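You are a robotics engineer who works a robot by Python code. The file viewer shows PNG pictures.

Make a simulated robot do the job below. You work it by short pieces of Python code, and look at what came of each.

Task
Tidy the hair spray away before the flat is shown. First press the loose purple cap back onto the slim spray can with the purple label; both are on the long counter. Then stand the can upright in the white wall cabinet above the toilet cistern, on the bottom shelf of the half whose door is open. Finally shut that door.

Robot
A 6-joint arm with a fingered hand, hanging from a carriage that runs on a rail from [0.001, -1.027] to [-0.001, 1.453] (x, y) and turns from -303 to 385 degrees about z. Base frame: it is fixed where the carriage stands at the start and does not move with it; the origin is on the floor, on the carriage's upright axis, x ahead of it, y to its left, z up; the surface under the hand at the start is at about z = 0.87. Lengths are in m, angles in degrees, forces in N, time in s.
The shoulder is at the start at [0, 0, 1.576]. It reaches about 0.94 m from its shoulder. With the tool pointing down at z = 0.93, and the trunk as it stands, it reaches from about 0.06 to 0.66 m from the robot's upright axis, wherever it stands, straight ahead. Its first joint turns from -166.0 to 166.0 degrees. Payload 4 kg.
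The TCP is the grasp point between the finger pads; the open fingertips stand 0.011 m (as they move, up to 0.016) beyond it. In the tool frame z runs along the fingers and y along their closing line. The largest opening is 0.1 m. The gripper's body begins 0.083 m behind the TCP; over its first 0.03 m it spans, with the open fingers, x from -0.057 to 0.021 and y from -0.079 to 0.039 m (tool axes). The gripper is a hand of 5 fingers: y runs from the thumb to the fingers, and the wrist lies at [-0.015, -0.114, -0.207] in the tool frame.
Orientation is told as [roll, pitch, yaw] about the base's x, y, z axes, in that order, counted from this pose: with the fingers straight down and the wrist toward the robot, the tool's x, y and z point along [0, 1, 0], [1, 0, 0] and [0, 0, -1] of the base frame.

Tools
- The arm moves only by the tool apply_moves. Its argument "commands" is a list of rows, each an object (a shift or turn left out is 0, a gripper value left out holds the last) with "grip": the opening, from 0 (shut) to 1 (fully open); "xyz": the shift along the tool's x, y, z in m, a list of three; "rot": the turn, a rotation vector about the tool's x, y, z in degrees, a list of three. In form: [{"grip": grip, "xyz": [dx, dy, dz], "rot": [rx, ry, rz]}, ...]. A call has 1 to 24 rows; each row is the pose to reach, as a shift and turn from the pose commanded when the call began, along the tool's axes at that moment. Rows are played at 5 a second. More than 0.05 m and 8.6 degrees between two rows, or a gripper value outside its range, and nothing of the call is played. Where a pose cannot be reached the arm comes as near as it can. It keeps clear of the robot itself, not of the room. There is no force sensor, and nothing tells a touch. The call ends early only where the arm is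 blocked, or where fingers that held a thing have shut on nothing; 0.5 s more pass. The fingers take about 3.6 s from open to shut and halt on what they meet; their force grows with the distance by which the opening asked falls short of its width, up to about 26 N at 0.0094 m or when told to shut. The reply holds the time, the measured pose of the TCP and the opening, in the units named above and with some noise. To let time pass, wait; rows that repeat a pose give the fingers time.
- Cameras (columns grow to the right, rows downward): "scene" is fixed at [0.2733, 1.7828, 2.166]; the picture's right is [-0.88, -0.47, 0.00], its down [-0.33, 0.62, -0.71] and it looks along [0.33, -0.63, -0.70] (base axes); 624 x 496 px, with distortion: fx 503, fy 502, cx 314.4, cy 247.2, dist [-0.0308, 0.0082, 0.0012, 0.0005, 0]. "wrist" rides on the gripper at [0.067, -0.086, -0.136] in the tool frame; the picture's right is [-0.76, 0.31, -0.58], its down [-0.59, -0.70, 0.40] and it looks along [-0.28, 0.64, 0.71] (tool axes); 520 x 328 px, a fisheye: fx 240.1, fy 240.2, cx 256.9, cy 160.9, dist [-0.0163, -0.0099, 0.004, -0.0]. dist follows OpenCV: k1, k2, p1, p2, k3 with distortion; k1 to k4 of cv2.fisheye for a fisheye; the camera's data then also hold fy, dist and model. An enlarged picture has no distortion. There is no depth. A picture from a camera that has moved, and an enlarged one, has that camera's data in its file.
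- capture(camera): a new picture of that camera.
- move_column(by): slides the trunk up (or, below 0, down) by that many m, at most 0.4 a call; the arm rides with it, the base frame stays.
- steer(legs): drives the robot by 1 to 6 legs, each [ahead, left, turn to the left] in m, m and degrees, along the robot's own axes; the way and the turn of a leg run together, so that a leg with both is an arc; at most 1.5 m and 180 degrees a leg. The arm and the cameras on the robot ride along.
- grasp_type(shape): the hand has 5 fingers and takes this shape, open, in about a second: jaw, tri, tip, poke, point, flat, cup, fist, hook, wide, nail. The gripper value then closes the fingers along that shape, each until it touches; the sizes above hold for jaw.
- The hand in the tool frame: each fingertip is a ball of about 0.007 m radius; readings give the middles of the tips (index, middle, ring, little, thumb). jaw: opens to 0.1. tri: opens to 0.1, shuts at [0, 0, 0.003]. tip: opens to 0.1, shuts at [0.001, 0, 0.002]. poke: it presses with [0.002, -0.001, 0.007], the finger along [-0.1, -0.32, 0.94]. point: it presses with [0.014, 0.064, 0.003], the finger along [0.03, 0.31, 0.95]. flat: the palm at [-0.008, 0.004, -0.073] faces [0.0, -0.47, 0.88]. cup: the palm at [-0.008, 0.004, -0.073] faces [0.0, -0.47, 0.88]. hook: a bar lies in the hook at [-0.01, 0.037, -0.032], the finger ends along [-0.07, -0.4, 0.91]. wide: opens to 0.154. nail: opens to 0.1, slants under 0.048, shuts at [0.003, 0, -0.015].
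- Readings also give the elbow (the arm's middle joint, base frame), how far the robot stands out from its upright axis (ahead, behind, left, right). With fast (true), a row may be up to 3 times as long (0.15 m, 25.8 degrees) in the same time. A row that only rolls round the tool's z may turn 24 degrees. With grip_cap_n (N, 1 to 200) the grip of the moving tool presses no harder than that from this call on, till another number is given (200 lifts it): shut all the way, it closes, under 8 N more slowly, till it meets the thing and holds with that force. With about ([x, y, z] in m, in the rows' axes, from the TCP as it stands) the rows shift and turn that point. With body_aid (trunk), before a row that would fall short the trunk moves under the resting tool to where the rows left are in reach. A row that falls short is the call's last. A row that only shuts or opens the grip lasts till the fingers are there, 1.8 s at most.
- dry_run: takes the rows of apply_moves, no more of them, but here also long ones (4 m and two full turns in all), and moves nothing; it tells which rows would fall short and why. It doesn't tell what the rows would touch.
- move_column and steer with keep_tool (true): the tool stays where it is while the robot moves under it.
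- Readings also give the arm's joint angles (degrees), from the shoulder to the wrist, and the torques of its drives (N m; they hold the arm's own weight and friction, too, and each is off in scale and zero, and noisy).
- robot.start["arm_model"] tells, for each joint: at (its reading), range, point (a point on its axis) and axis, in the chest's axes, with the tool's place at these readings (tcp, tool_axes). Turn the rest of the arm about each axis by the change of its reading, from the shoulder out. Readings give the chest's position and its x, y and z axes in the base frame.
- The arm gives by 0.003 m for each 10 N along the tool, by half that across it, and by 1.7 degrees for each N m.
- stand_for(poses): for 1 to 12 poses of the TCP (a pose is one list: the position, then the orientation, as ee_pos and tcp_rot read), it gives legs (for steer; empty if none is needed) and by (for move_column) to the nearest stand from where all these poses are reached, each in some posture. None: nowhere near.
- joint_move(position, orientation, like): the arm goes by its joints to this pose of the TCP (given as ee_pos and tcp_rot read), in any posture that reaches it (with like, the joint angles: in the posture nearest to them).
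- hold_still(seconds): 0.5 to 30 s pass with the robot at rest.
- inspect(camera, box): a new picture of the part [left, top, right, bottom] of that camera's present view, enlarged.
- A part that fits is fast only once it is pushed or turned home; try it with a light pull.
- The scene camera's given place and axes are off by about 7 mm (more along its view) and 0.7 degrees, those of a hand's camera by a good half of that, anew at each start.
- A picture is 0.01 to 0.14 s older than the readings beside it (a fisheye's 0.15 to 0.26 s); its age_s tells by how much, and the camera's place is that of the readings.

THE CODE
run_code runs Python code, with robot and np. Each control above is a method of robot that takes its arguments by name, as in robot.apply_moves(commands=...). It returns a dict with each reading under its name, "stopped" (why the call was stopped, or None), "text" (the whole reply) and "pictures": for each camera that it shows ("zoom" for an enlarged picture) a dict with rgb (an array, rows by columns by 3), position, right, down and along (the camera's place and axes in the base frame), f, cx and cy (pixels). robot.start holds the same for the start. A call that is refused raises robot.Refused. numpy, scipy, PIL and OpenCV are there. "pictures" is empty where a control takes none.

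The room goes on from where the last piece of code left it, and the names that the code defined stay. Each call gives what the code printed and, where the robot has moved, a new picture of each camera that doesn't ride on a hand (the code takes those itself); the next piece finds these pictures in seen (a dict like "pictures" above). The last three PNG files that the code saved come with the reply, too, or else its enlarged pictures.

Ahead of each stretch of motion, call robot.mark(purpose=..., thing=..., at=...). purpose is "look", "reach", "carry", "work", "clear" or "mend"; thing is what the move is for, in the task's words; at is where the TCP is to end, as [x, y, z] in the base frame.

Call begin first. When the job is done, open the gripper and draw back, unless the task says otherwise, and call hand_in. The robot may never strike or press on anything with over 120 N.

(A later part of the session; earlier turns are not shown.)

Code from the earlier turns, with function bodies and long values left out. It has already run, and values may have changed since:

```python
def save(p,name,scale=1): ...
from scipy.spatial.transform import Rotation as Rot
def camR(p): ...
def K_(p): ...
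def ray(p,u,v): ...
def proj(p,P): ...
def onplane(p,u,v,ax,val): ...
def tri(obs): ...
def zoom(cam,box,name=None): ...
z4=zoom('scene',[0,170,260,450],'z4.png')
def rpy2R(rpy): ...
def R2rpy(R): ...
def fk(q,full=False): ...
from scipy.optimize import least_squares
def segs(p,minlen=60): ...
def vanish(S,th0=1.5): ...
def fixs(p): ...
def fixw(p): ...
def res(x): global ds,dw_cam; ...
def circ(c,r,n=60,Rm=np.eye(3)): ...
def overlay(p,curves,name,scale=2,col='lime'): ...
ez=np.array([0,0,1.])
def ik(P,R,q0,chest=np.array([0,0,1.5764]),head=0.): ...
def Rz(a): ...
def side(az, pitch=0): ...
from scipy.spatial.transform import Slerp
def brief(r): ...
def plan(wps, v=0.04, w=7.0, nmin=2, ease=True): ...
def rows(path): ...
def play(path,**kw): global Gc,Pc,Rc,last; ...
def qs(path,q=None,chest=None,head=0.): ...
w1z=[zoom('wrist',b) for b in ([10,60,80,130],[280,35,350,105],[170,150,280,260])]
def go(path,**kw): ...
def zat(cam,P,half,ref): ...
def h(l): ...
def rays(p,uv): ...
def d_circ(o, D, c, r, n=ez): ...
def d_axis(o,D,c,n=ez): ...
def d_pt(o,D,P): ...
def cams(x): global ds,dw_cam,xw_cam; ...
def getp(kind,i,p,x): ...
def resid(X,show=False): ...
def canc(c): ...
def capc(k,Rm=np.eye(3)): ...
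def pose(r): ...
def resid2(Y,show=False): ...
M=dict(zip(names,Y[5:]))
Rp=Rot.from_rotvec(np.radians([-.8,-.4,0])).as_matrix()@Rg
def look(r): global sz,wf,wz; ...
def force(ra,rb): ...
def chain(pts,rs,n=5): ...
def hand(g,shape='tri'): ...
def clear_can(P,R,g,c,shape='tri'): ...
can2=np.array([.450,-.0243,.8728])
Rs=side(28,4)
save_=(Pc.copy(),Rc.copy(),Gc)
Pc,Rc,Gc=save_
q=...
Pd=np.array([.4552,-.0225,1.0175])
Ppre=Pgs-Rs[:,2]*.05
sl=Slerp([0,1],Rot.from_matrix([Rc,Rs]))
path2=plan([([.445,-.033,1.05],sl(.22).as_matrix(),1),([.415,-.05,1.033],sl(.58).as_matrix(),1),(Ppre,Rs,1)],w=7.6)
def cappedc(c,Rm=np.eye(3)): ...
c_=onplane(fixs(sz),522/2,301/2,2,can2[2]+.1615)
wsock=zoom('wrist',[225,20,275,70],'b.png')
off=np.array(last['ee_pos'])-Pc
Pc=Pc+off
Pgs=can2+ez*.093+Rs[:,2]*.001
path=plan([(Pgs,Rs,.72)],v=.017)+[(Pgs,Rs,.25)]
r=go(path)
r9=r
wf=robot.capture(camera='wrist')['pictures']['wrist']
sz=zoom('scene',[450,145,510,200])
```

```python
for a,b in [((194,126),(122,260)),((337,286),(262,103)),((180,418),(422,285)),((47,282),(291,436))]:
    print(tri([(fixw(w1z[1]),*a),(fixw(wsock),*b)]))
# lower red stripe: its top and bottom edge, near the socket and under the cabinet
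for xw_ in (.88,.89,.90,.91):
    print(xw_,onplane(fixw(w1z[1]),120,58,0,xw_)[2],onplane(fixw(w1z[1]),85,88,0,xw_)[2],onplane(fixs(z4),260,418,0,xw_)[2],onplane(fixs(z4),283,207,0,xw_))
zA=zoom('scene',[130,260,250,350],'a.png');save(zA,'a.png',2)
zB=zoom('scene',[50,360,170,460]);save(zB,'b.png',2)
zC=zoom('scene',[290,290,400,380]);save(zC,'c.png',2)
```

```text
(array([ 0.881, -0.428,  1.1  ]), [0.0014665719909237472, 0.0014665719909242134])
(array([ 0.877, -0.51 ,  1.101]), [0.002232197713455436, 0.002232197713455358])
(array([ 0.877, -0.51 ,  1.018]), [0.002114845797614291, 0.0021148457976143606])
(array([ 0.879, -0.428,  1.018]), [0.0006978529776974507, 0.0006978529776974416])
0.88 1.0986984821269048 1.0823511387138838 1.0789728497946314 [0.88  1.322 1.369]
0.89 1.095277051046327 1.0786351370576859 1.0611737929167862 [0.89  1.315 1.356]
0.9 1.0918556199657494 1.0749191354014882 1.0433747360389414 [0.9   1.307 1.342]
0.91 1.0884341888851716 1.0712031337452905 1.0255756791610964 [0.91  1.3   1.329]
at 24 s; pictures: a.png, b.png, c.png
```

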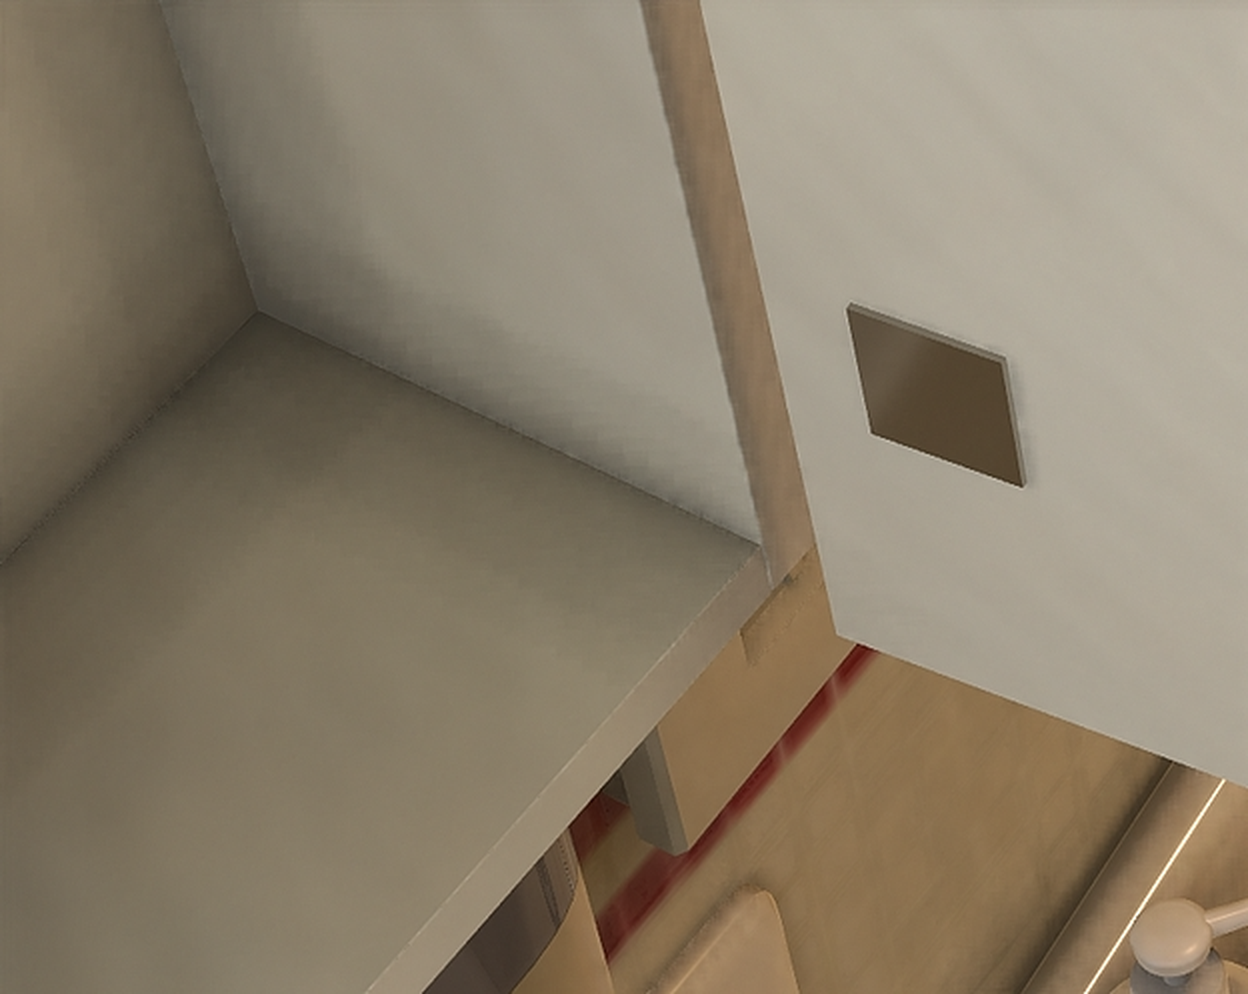

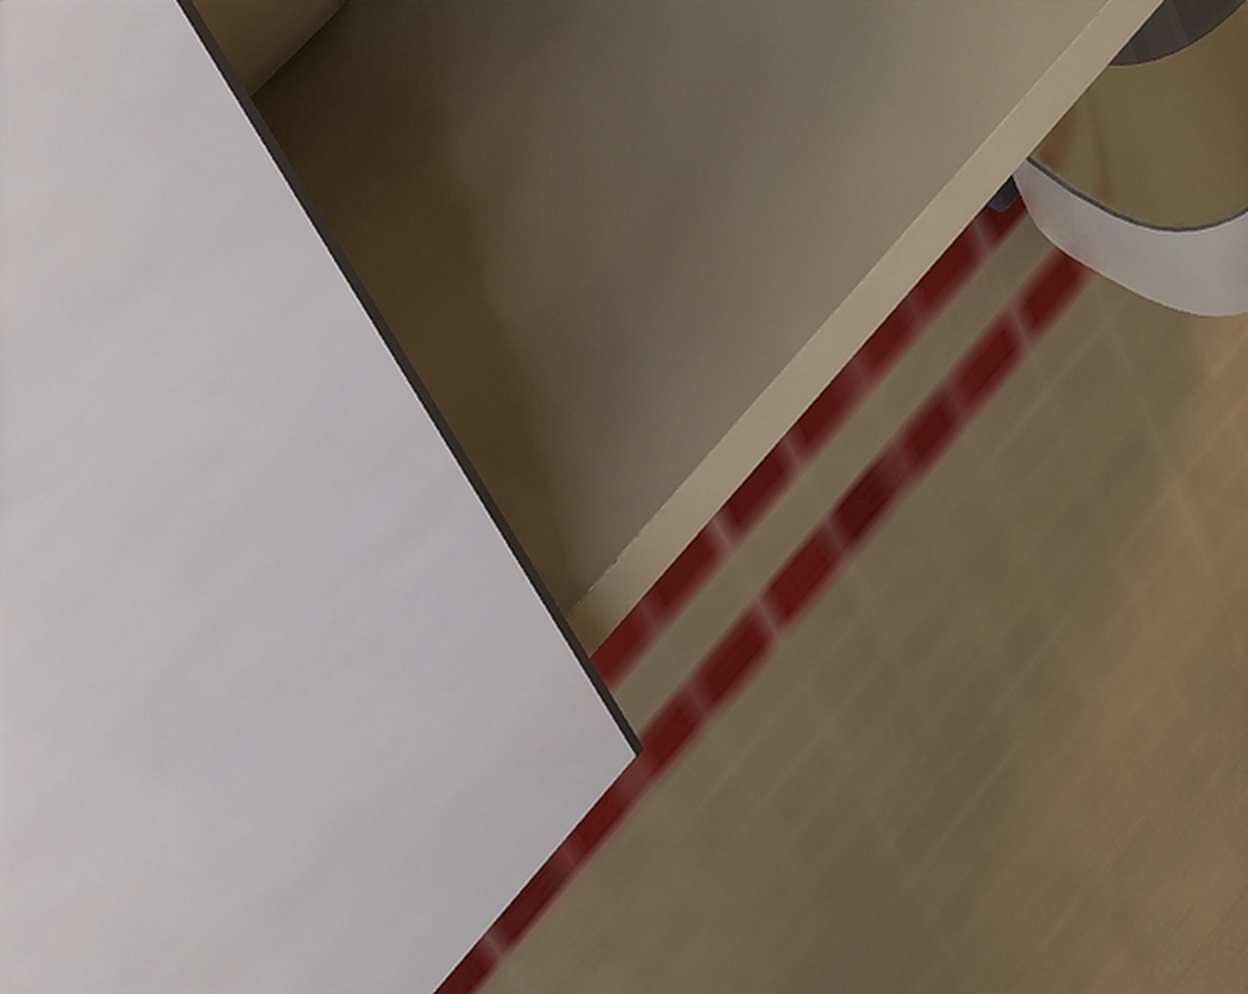

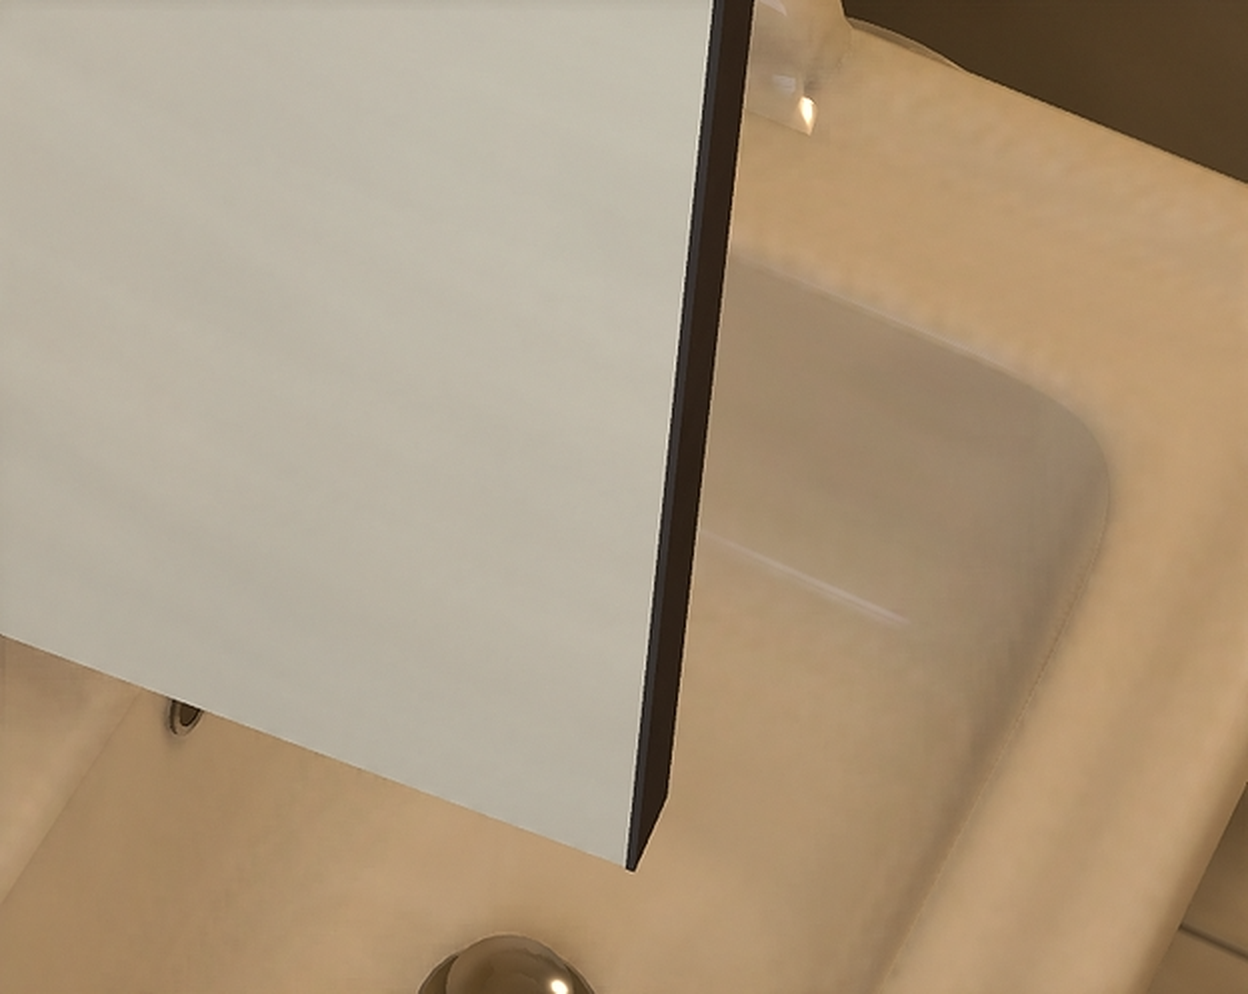

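```python
P9,R9=pose(r9);can_t=R9.T@(can2+[-.002,.004,0]-P9);print(can_t)
Pl=np.array([.425,-.015,1.16])
path=plan([([.446,-.022,1.02],Rs,.15),(Pl,Rs,.15)],v=.035)
qs(path)
robot.mark(purpose='carry',thing='spray can',at=[.425,1.425,1.16])
r=go(path)
wf=robot.capture(camera='wrist')['pictures']['wrist'];P,R=pose(r)
overlay(fixw(wf),cappedc(P+R@can_t),'a.png')
assert r['gripper_width']>.028
r=robot.steer(legs=[[0,1.44,0]]);last=r;brief(r);print(r['text'])
wf=robot.capture(camera='wrist')['pictures']['wrist'];P,R=pose(r)
overlay(fixw(wf),cappedc(P+R@can_t),'b.png')
```

```text
[-0.091 -0.005  0.004]
[ 0.448 -0.023  0.979] [  2. -10.   0.  63.   8.  33.  92.] 0.0 [-0.028  0.001  1.204] [ 0.15  -0.006  1.025]
[ 0.447 -0.022  1.007] [  2. -14.   0.  73.   8.  27.  92.] 0.0 [-0.051  0.002  1.207] [ 0.144 -0.006  1.046]
[ 0.444 -0.021  1.045] [  2. -17.   0.  84.   7.  20.  91.] 0.0 [-0.076  0.003  1.211] [ 0.137 -0.005  1.076]
[ 0.44  -0.02   1.082] [  2. -21.   0.  93.   8.  14.  90.] 0.0 [-0.097  0.003  1.216] [ 0.129 -0.004  1.105]
[ 0.434 -0.018  1.119] [  1. -24.   0. 102.   8.   8.  89.] 0.0 [-0.116  0.002  1.221] [ 0.121 -0.002  1.134]
[ 0.428 -0.016  1.147] [  0. -26.   0. 108.   9.   4.  89.] 0.0 [-0.128  0.     1.226] [ 0.115 -0.     1.156]
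[ 0.425 -0.015  1.16 ] [ -0. -27.   0. 111.   9.   2.  88.] 0.0 [-0.134 -0.001  1.228] [0.111 0.001 1.167]
stopped None
t 26.3
ee_pos [0.4261, -0.0153, 1.1611]
tcp_rot [85.9, 0.2, -61.6]
gripper_width 0.0308
fingertips [[0.0055, 0.023, 0.0041], [-0.0122, 0.0227, 0.004], [-0.0274, 0.0235, 0.0004], [-0.0431, 0.0194, -0.0112], [0.0015, -0.0319, 0.0029]]
joint angles [0.9, -26.8, 0.0, 111.6, 7.9, 1.8, 88.3]
joint torques [0.64, -1.63, 0.99, 14.34, -0.04, 1.47, 0.15]
robot x, y, heading [0.0001, -0.0011, -0.2]
chest position [-0.0006, 0.0001, 1.576]
stands out [0.45, 0.194, 0.094, 0.094]
cmd [0.425, -0.015, 1.16] [86.0, 0.0, -62.0]
stopped None
t 33.3
ee_pos [0.4255, 1.4116, 1.1608]
tcp_rot [86.2, 0.1, -60.9]
gripper_width 0.03
fingertips [[0.0055, 0.023, 0.0041], [-0.0101, 0.0235, 0.0042], [-0.0279, 0.0237, 0.0004], [-0.0419, 0.0224, -0.0112], [0.0015, -0.0319, 0.0029]]
joint angles [0.9, -26.7, 0.0, 111.4, 7.8, 2.0, 88.4]
joint torques [0.7, -1.82, 0.95, 14.68, -0.05, 1.41, 0.11]
robot x, y, heading [0.0022, 1.4243, 0.7]
chest position [-0.0012, 1.4231, 1.5752]
stands out [0.451, 0.193, 0.094, 0.094]
cmd [0.425, -0.015, 1.16] [86.0, 0.0, -62.0]
t: 33.3
ee_pos: [0.4255, 1.4116, 1.1608]
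tcp_rot: [86.2, 0.1, -60.9]
gripper_width: 0.03
shape: jaw
fingertips: [[0.0055, 0.023, 0.0041], [-0.0101, 0.0235, 0.0042], [-0.0279, 0.0237, 0.0004], [-0.0419, 0.0224, -0.0112], [0.0015, -0.0319, 0.0029]]
joint angles: [0.9, -26.7, 0.0, 111.4, 7.8, 2.0, 88.4]
joint torques: [0.7, -1.82, 0.95, 14.68, -0.05, 1.41, 0.11]
elbow: [-0.1325, 1.4232, 1.2266]
trunk travel left (down, up): [-0.528, 0.072]
robot x, y, heading: [0.0022, 1.4243, 0.7]
stands out: [0.451, 0.193, 0.094, 0.094]
chest position: [-0.0012, 1.4231, 1.5752]
chest axes: [[0.9999, 0.0125, 0.0], [-0.0125, 0.9999, 0.0001], [0.0, -0.0001, 1.0]]
at 33 s; pictures: scene, a.png, b.png
```

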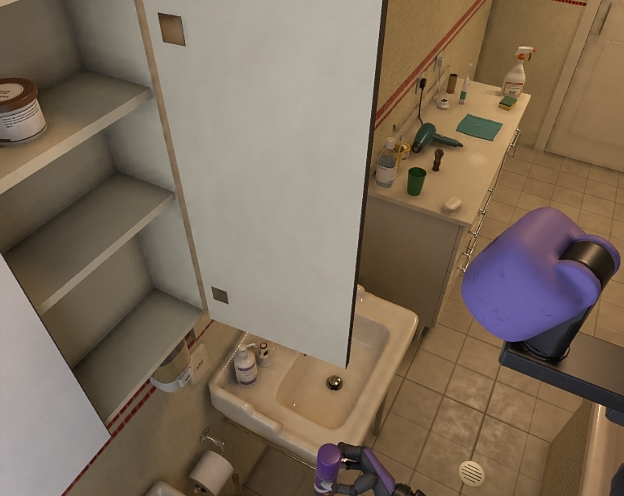

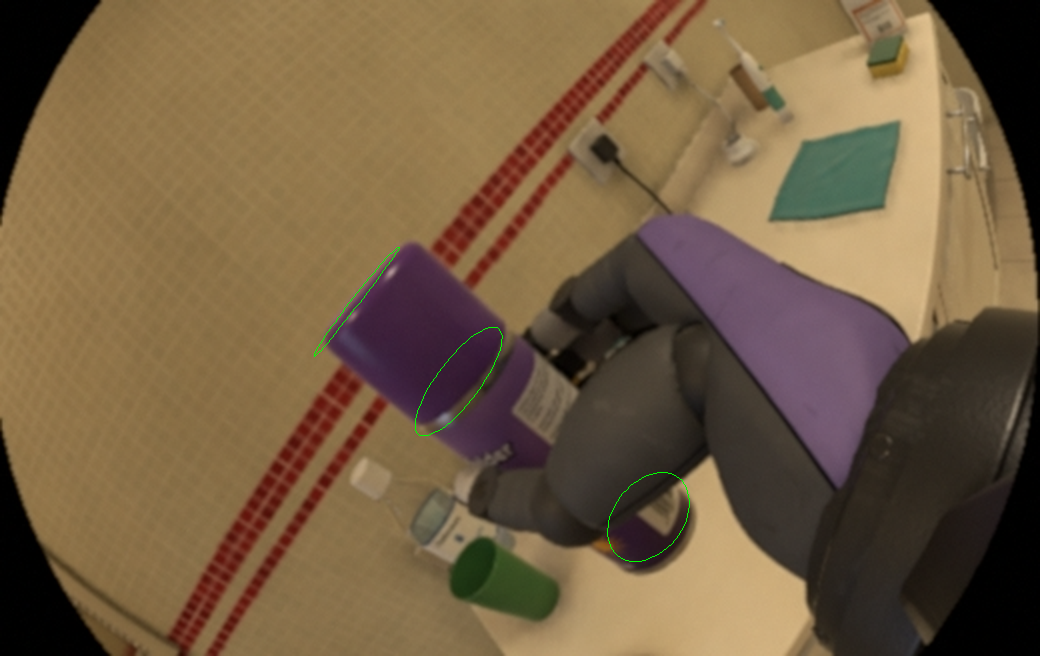

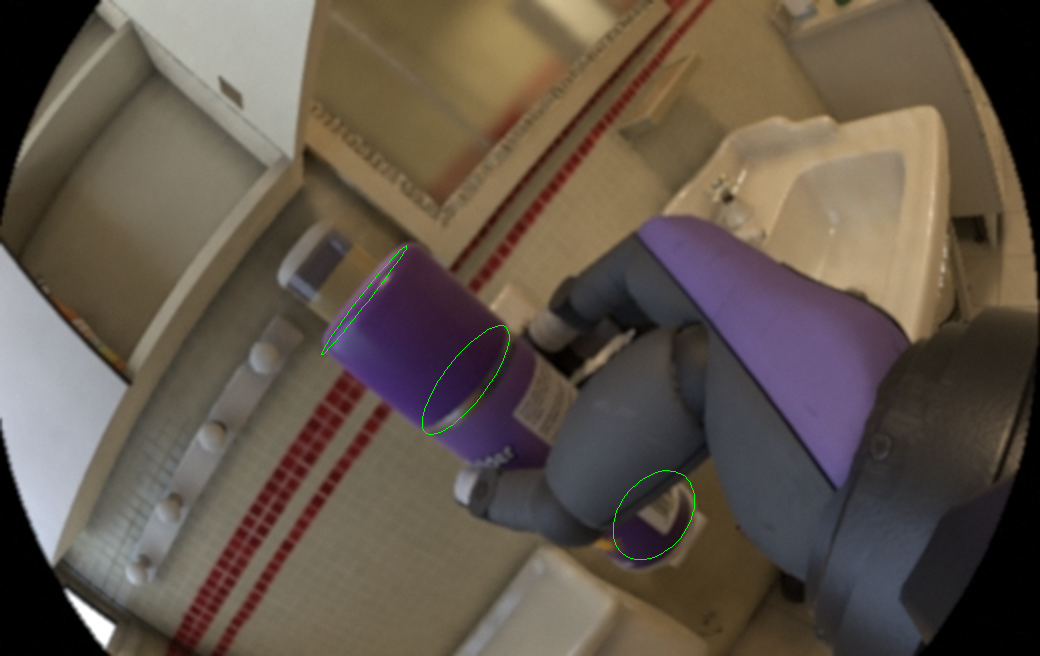

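```python
r10=last;w10=wf
wA=zoom('wrist',[100,25,175,105]);save(wA,'a.png',2)
wB=zoom('wrist',[15,135,90,210]);save(wB,'b.png',2)
s10=zoom('scene',[305,425,395,496]);P10,R10=pose(r10)
tips10=np.array(r10['fingertips'])@R10.T+P10
overlay(fixs(s10),[[t] for t in tips10]+cappedc(P10+R10@can_t),'c.png')
wcan=zoom('wrist',[155,110,295,250]);wcanb=zoom('wrist',[285,225,360,300])
wt3=[zoom('wrist',[x,y,x+87,y+82]) for x,y in [(40,0),(10,82),(10,164),(40,246),(127,246),(87,164),(127,0),(214,0),(214,70),(300,0),(87,82),(390,10)]]
xw3=vanish([a for t in wt3 for a in segs(fixw(t),45)])
```

```text
1.5 [-0.104  0.056 -0.081] [ 50 102  72] 0.7363149827953709
0.7 [-0.103  0.052 -0.069] [39 90 70] 0.5116549162536481
0.35 [-0.101  0.043 -0.083] [27 80 66] 0.44259146702737
0.25 [-0.102  0.045 -0.08 ] [16 69 58] 0.3117589799166541
at 33 s; pictures: a.png, b.png, c.png
```

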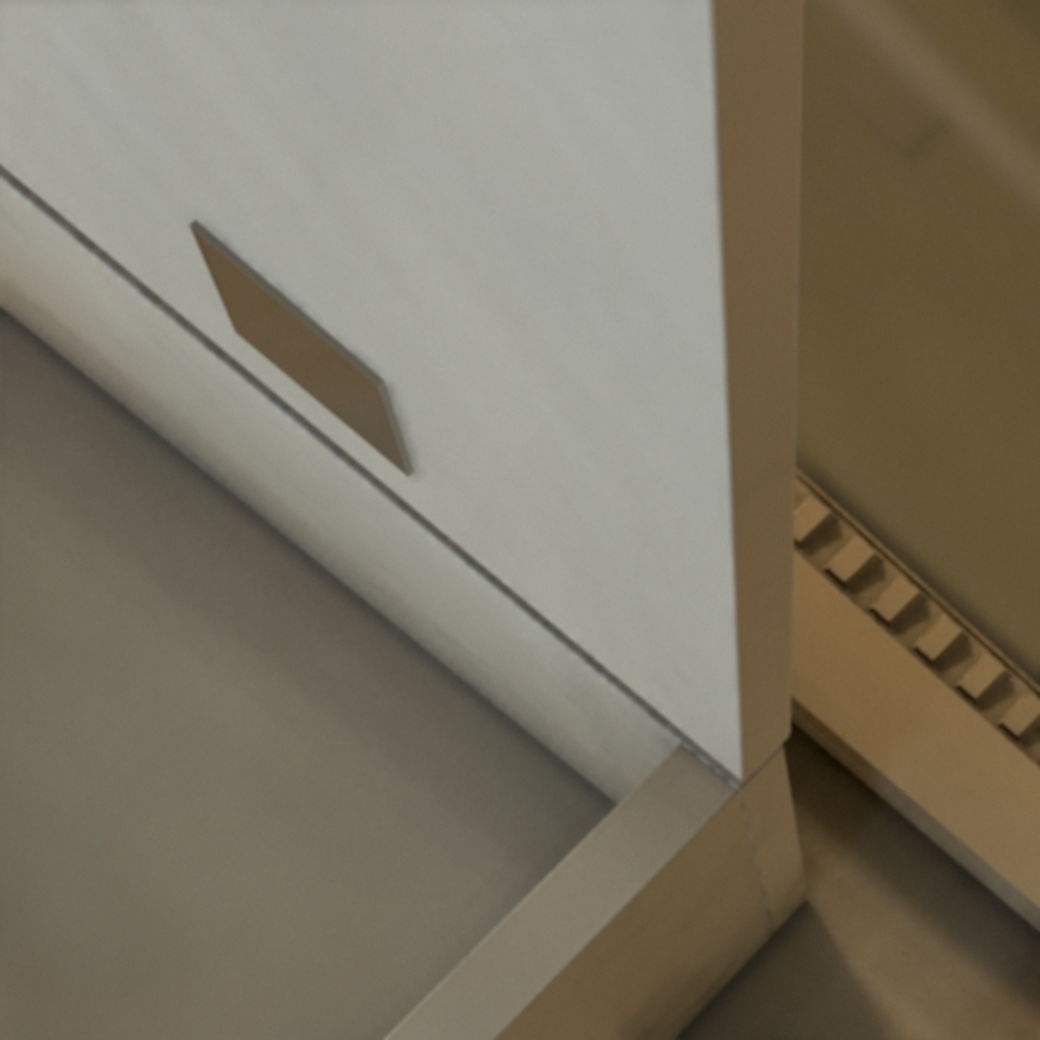

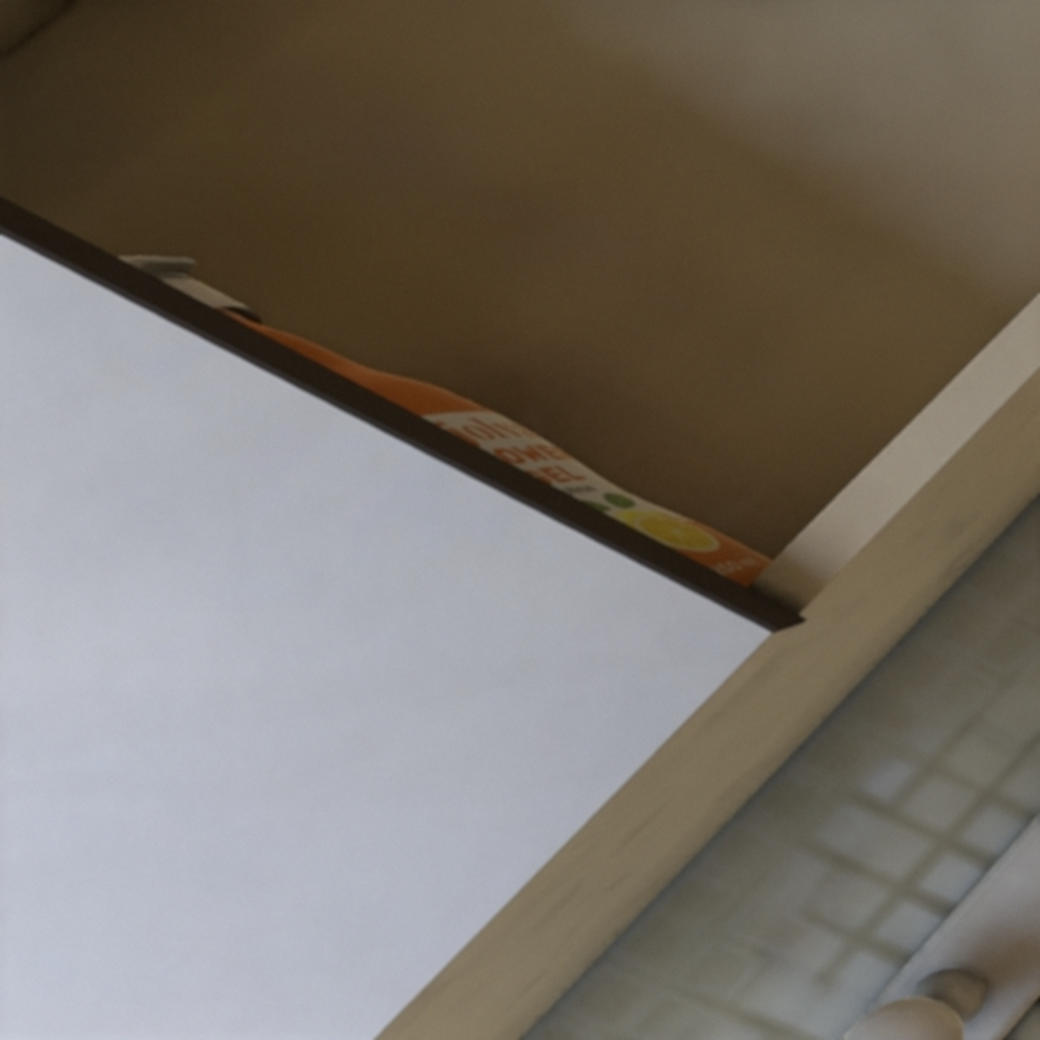

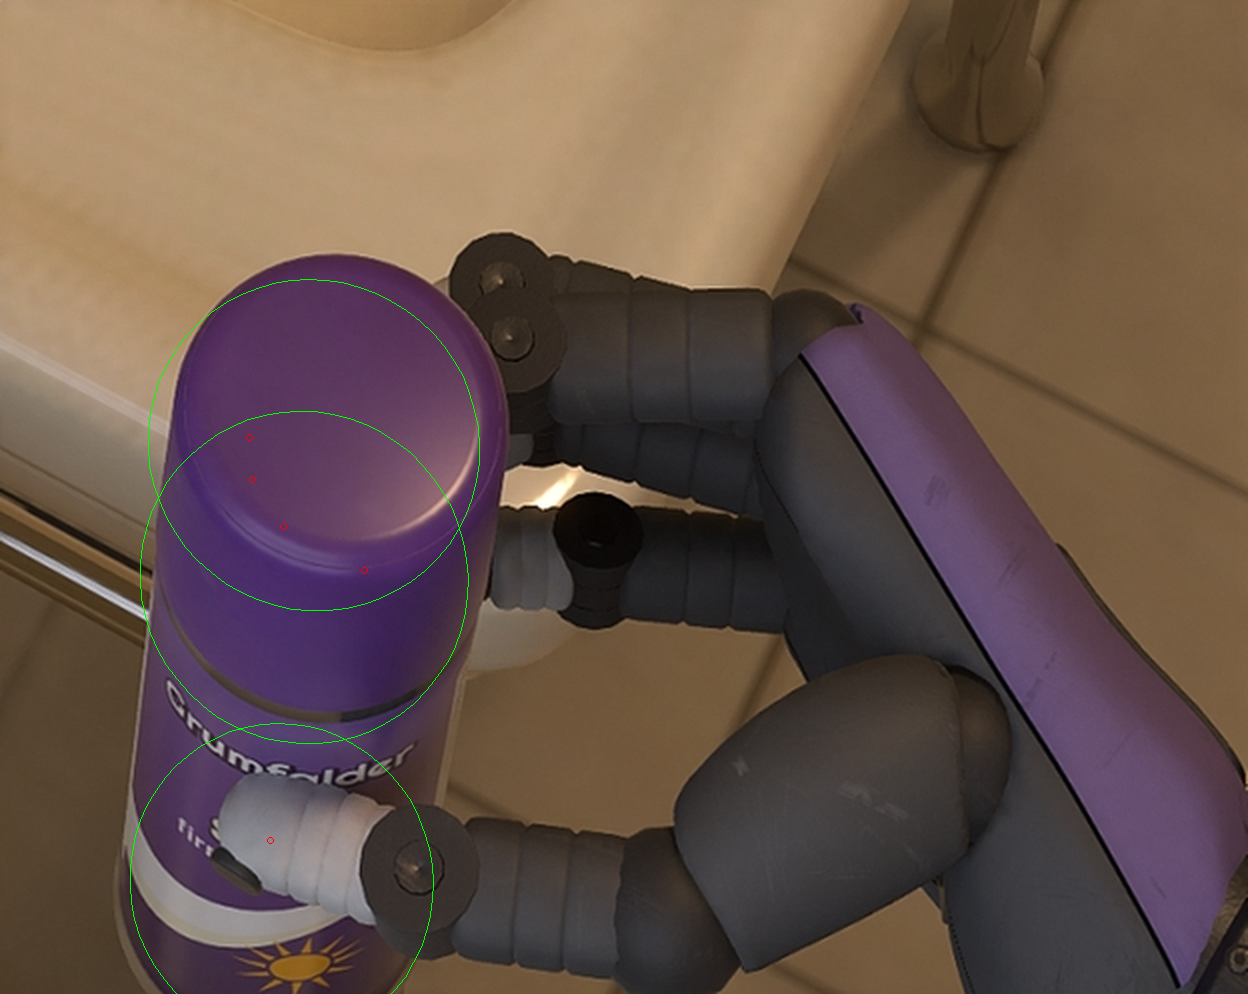

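```python
np.set_printoptions(precision=4)
for n,pa,a,pb,b in [('shelf corner',zA,(760,546),wA,(681,745)),('door inner hinge corner',zA,(837,634),wA,(742,777)),('pl1',zA,(847,308),wA,(235,330)),('pl2',zA,(1002,362),wA,(191,226)),('pl3',zA,(1021,486),wA,(377,385)),('pl4',zA,(871,432),wA,(406,474)),('shut corner',zB,(636,756),wB,(772,631))]:
    print(n,tri([(fixs(pa),*h([a])[0]),(fixw(pb),*h([b])[0])]))
save(wcan,'a.png',2);save(wcanb,'b.png',2)
```

```text
shelf corner (array([0.7519, 1.3286, 1.3741]), [0.002084603385686385, 0.0020846033856859307])
door inner hinge corner (array([0.7358, 1.3289, 1.3572]), [0.0017603613327123067, 0.001760361332712519])
pl1 (array([0.7161, 1.329 , 1.4647]), [0.0016749741635323787, 0.0016749741635322865])
pl2 (array([0.6847, 1.3262, 1.4645]), [0.0018530759564075823, 0.0018530759564079474])
pl3 (array([0.685 , 1.3264, 1.4299]), [0.001838177601382582, 0.0018381776013823466])
pl4 (array([0.7162, 1.3291, 1.43  ]), [0.0017579574073178438, 0.0017579574073177163])
shut corner (array([0.7323, 1.6093, 1.3574]), [0.002064125541540527, 0.002064125541540702])
at 33 s; pictures: a.png, b.png
```

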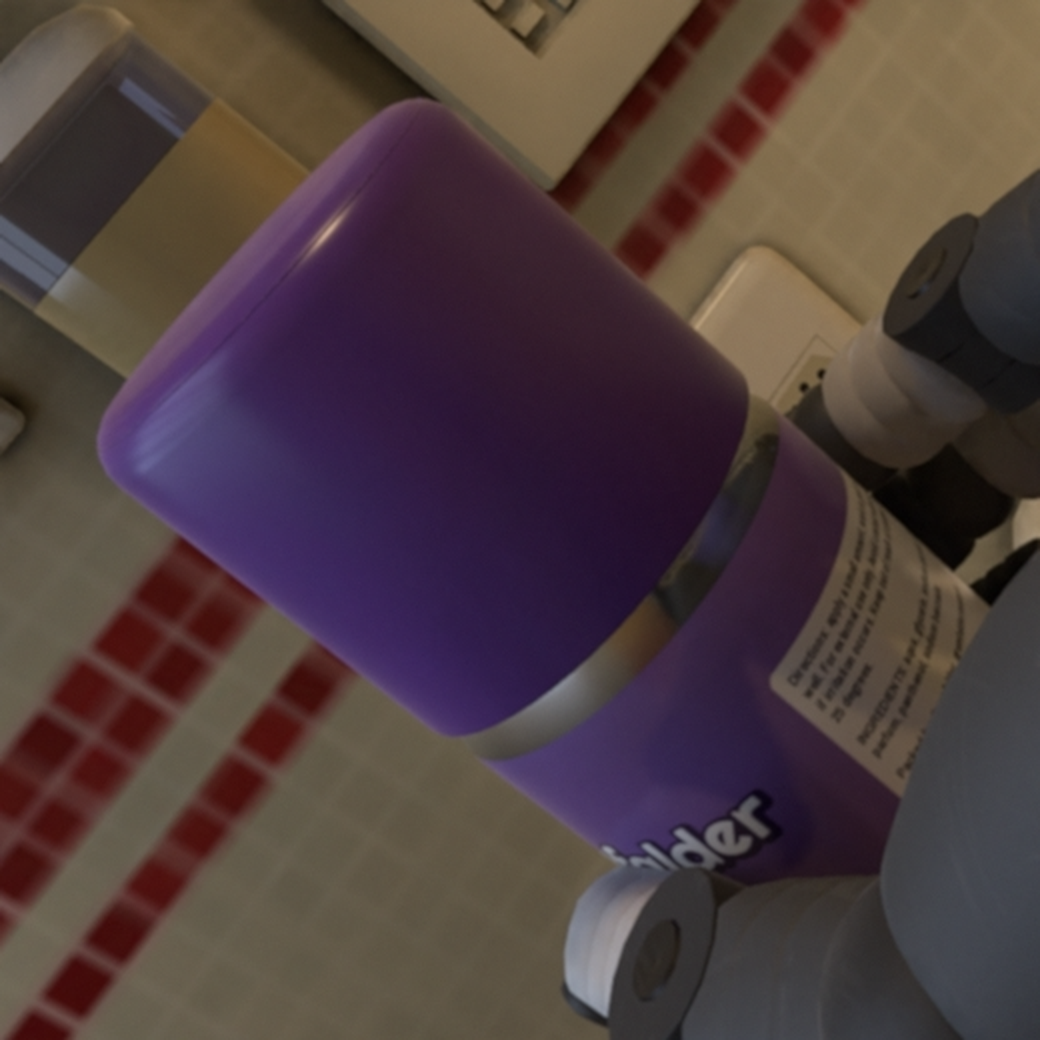

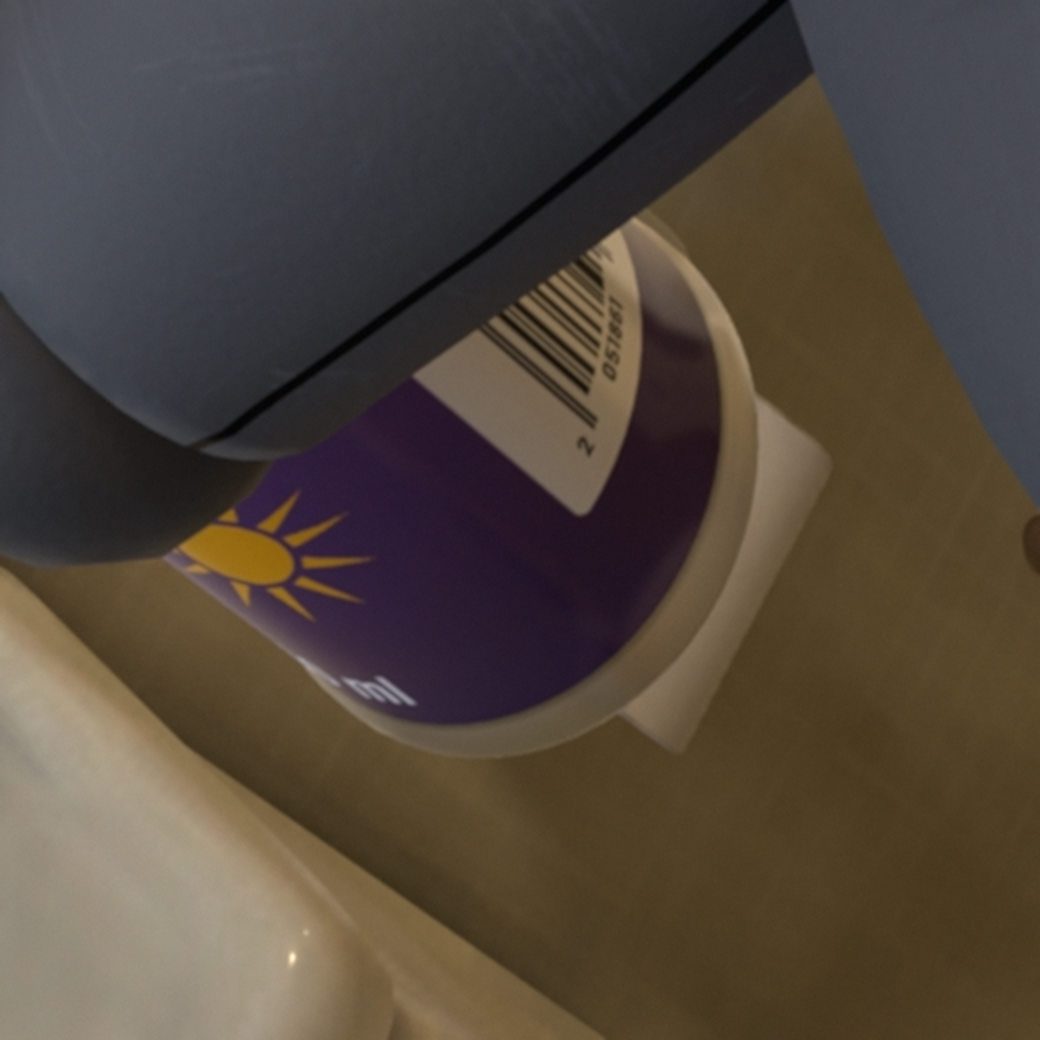

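```python
CO=[(fixw(wcan),'ltop',h([(495,760),(540,745),(600,708),(670,640),(725,570),(765,490),(779,440)])),
(fixw(wcan),'side',h([(550,808),(815,447)])),(fixw(wcanb),'side',h([(200,585),(280,648)])),
(fixw(wcan),'cb',h([(455,737),(500,724),(570,675),(650,595),(710,510),(745,430)])),
(fixw(wcanb),'lbot',h([(400,718),(450,725),(520,712),(600,667),(670,585),(710,500),(721,420),(712,340),(680,272)])),
(fixs(s10),'ltop',h([(170,640),(220,690),(280,717),(340,723),(400,709)])),(fixs(s10),'ctop',h([(185,360),(230,291),(280,262),(335,254),(400,267),(460,310),(500,375)])),(fixs(s10),'side',h([(137,720),(124,850),(452,760)]))]
def fitcan(CO,c0):
    def f(x,show=False):
        n=np.array([x[3],x[4],1]);n/=np.linalg.norm(n);out=[]
        for p,k,uv in CO:
            o,D=rays(p,uv);c=x[:3]+(np.r_[x[5:7],0] if o[2]>2 else 0)
            e={'ltop':lambda:d_circ(o,D,c+n*M['zl1'],M['R'],n),'cb':lambda:d_circ(o,D,c+n*x[7],M['rc'],n),'lbot':lambda:d_circ(o,D,c+n*.004,M['R'],n),'side':lambda:d_axis(o,D,c,n)-M['R'],'ctop':lambda:d_circ(o,D,c+n*(x[7]+M['hc']-.003),M['rct'],n)-.003}[k]()
            if show: print(k,(e*1000).round(1))
            out+=list(e/.0003)
        return np.r_[out,x[5:7]/.003,(x[7]-.122)/.002]
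    r=least_squares(f,np.r_[c0,0,0,0,0,.122],x_scale=.001,loss='soft_l1');f(r.x,True);return r.x
x=fitcan(CO,P10+R10@can_t);print(x)
n=np.array([x[3],x[4],1]);n/=np.linalg.norm(n)
can_t=R10.T@(x[:3]-P10);can_n=R10.T@n;print(can_t,can_n,np.degrees(np.arccos(n[2])))
zb=1.3573
print('door free edge',onplane(fixs(zC),*h([(627,868)])[0],2,zb),onplane(fixs(zC),*h([(669,797)])[0],2,zb),'hinge',onplane(fixs(zA),*h([(837,634)])[0],2,zb),'back',onplane(fixs(zA),*h([(259,311)])[0],2,1.3741))
Pc,Rc=P10.copy(),R10.copy()
def upright(R):
    n=R@can_n;ax=np.cross(n,ez);return Rot.from_rotvec(ax/np.linalg.norm(ax)*np.arccos(n[2])).as_matrix()@R
Ru=upright(side(22,4));tgt=np.array([.808,1.462,1.3741]);Pput=tgt-Ru@can_t;print(Pput,R2rpy(Ru))
path=plan([([.52,1.445,1.33],Slerp([0,1],Rot.from_matrix([Rc,Ru]))(.5).as_matrix(),.15),([.61,1.452,1.455],Ru,.15),([.70,1.456,Pput[2]+.022],Ru,.15)],v=.038)
qs(path,head=.7)
for P,R,g in path:
    H=hand(.45,'jaw');Q=H[:,:3]@R.T+P;print((Q[:,1]-H[:,3]).min(),(Q[:,1]+H[:,3]).max())
print(robot.dry_run(commands=rows(path))['text'])
```

```text
ltop [ 0.1 -0.1  0.   0.   0.1 -0.1  0. ]
side [-0.1  0. ]
side [0.1 0.2]
cb [ 0.1  0.  -0.   0.1  0.  -0.1]
lbot [-0.   0.  -0.  -0.  -0.1  0.  -0.   0.1  0.1]
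ltop [ 1.2  0.3 -0.2 -0.2  0.2]
ctop [-0.3  0.1  0.2  0.1  0.1 -0.1  0.1]
side [ 0.1 -0.1  0.1]
[ 0.4217  1.4206  1.0684 -0.0133 -0.0461  0.0004 -0.0035  0.1221]
[-0.0922 -0.0095  0.0072] [ 0.9945  0.032  -0.1001] 2.747058640262613
door free edge [0.4465 1.3021 1.3573] [0.4462 1.2862 1.3573] hinge [0.7356 1.3271 1.3573] back [0.8765 1.3262 1.3741]
[0.8124 1.4567 1.4668] [ 84.25    -1.8352 -67.972 ]
[0.431 1.415 1.172] [ -1. -26.   0. 113.   9.  -0.  88.] 0.0 [-0.1305  1.4202  1.2253] [0.117  1.4257 1.1752]
[0.443 1.421 1.196] [ -4. -25.   0. 117.  14.  -5.  87.] 0.0 [-0.1207  1.4124  1.222 ] [0.1292 1.4347 1.1931]
[0.46  1.428 1.228] [ -8. -22.   0. 120.  19. -11.  84.] 0.0 [-0.1024  1.4071  1.2165] [0.1471 1.4465 1.2169]
[0.478 1.435 1.26 ] [-11. -18.   0. 123.  23. -17.  81.] 0.0 [-0.0786  1.4069  1.2107] [0.1668 1.4581 1.2408]
[0.496 1.44  1.291] [-13. -14.   0. 126.  27. -23.  77.] 0.0 [-0.0502  1.4111  1.2056] [0.1882 1.4694 1.2651]
[0.515 1.444 1.322] [-14.  -8.   0. 127.  30. -29.  72.] 0.0 [-0.0176  1.4187  1.2026] [0.2112 1.4801 1.2901]
[0.534 1.447 1.354] [-15.  -3.   0. 128.  35. -34.  67.] 0.0 [0.0191 1.4289 1.2028] [0.2354 1.4912 1.3173]
[0.554 1.448 1.387] [-16.   4.   0. 128.  40. -39.  60.] 0.0 [0.06   1.4418 1.2077] [0.2606 1.5031 1.3482]
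[0.574 1.45  1.419] [-17.  11.   0. 127.  45. -42.  54.] 0.0 [0.102  1.4559 1.2182] [0.287  1.5146 1.3797]
[0.598 1.451 1.446] [-17.  18.   0. 124.  49. -45.  49.] 0.0 [0.1402 1.4685 1.233 ] [0.3145 1.5243 1.4071]
[0.625 1.453 1.464] [-16.  23.   0. 120.  49. -45.  48.] 0.0 [0.1709 1.4758 1.2485] [0.3433 1.5286 1.4253]
[0.658 1.454 1.478] [-15.  28.   0. 114.  47. -45.  50.] 0.0 [0.1989 1.4789 1.2654] [0.3761 1.5284 1.4383]
[0.686 1.455 1.486] [-14.  32.   0. 108.  44. -45.  53.] 0.0 [0.2185 1.4797 1.2791] [0.4025 1.5271 1.4454]
[0.7   1.456 1.489] [-13.  33.   0. 105.  42. -44.  55.] 0.0 [0.2272 1.4796 1.2857] [0.4151 1.5262 1.4478]
1.3398311415316673 1.4622716401231923
1.3465909792576385 1.470560305539097
1.3549006076897525 1.4809010954165478
1.3621956998374296 1.4902187488726946
1.3682465641057038 1.4982832643046609
1.3728235074697663 1.5048646400454286
1.3761368231872464 1.5105746414348111
1.3788707710200079 1.515836079554978
1.3812826537123453 1.5207587283866102
1.383651276996643 1.5256207676312135
1.3855327985131904 1.5288120725785495
1.3870674691445581 1.5303467432099171
1.388190175671799 1.531469449737158
1.3887067156701574 1.5319859897355164
every row is in reach
fingertips at the last pose, as now bent (base frame): [[0.713, 1.437, 1.493], [0.711, 1.436, 1.478], [0.707, 1.433, 1.461], [0.695, 1.43, 1.448], [0.691, 1.488, 1.488]]
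at 33 s; pictures: scene
```

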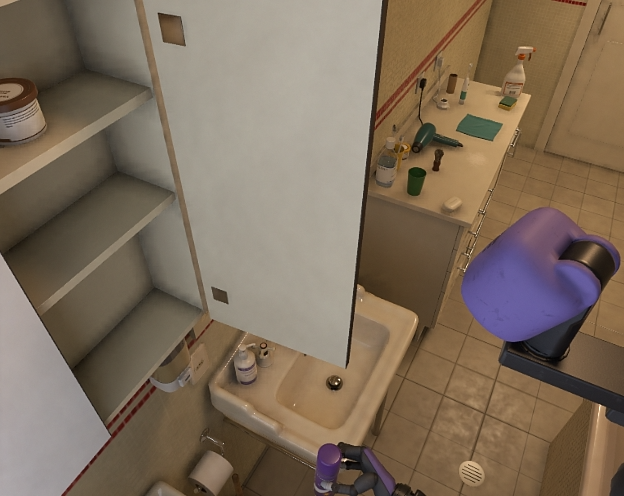

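```python
path=plan([([.52,1.445,1.33],Slerp([0,1],Rot.from_matrix([Rc,Ru]))(.5).as_matrix(),.15),([.61,1.452,1.455],Ru,.15),([.70,1.456,Pput[2]+.025],Ru,.15),(Pput+ez*.013,Ru,.15)],v=.038)
for p in path[-7:]: print(p[0]+p[1]@can_t)
robot.mark(purpose='carry',thing='spray can',at=Pput.tolist())
r=go(path);r11=r;P11,R11=pose(r);c11=P11+R11@can_t;print(c11,R11@can_n)
wf=robot.capture(camera='wrist')['pictures']['wrist'];w11=wf
def line(a,b,n=20): return np.linspace(a,b,n)
shelf=[line([.752,1.328,1.3741],[.752,1.61,1.3741]),line([.752,1.328,1.3741],[.8765,1.328,1.3741]),line([.8765,1.328,1.3741],[.8765,1.61,1.3741])]
overlay(fixw(wf),cappedc(c11)+shelf,'a.png')
s11=zoom('scene',[50,260,210,400]);overlay(fixs(s11),cappedc(c11)+shelf,'c.png')
w11b=zoom('wrist',[270,210,380,320]);overlay(fixw(w11b),cappedc(c11)+shelf,'b.png')
```

```text
[0.6123 1.4577 1.3668]
[0.6475 1.4597 1.3867]
[0.6864 1.4611 1.3985]
[0.7247 1.4616 1.3989]
[0.7638 1.4619 1.3963]
[0.7938 1.462  1.391 ]
[0.808  1.462  1.3871]
stopped None
t 36.9
ee_pos [0.8107, 1.455, 1.4779]
tcp_rot [84.2, -2.1, -67.8]
gripper_width 0.0298
fingertips [[0.0056, 0.0215, 0.0038], [-0.0103, 0.0233, 0.0034], [-0.0279, 0.0237, 0.0004], [-0.0415, 0.0235, -0.0103], [0.0003, -0.0323, 0.0032]]
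joint angles [-9.2, 45.5, 0.0, 77.0, 30.1, -32.3, 69.2]
joint torques [-0.16, 16.07, 1.02, 13.83, -0.88, 1.44, 0.16]
robot x, y, heading [0.0021, 1.4242, 0.7]
chest position [-0.0014, 1.4229, 1.5752]
stands out [0.835, 0.094, 0.135, 0.094]
cmd [0.8124, 1.4567, 1.4798] [84.25, -1.84, -67.97]
[0.8064 1.4599 1.3852] [-0.0009  0.0046  1.    ]
at 37 s; pictures: scene, a.png, c.png, b.png
```

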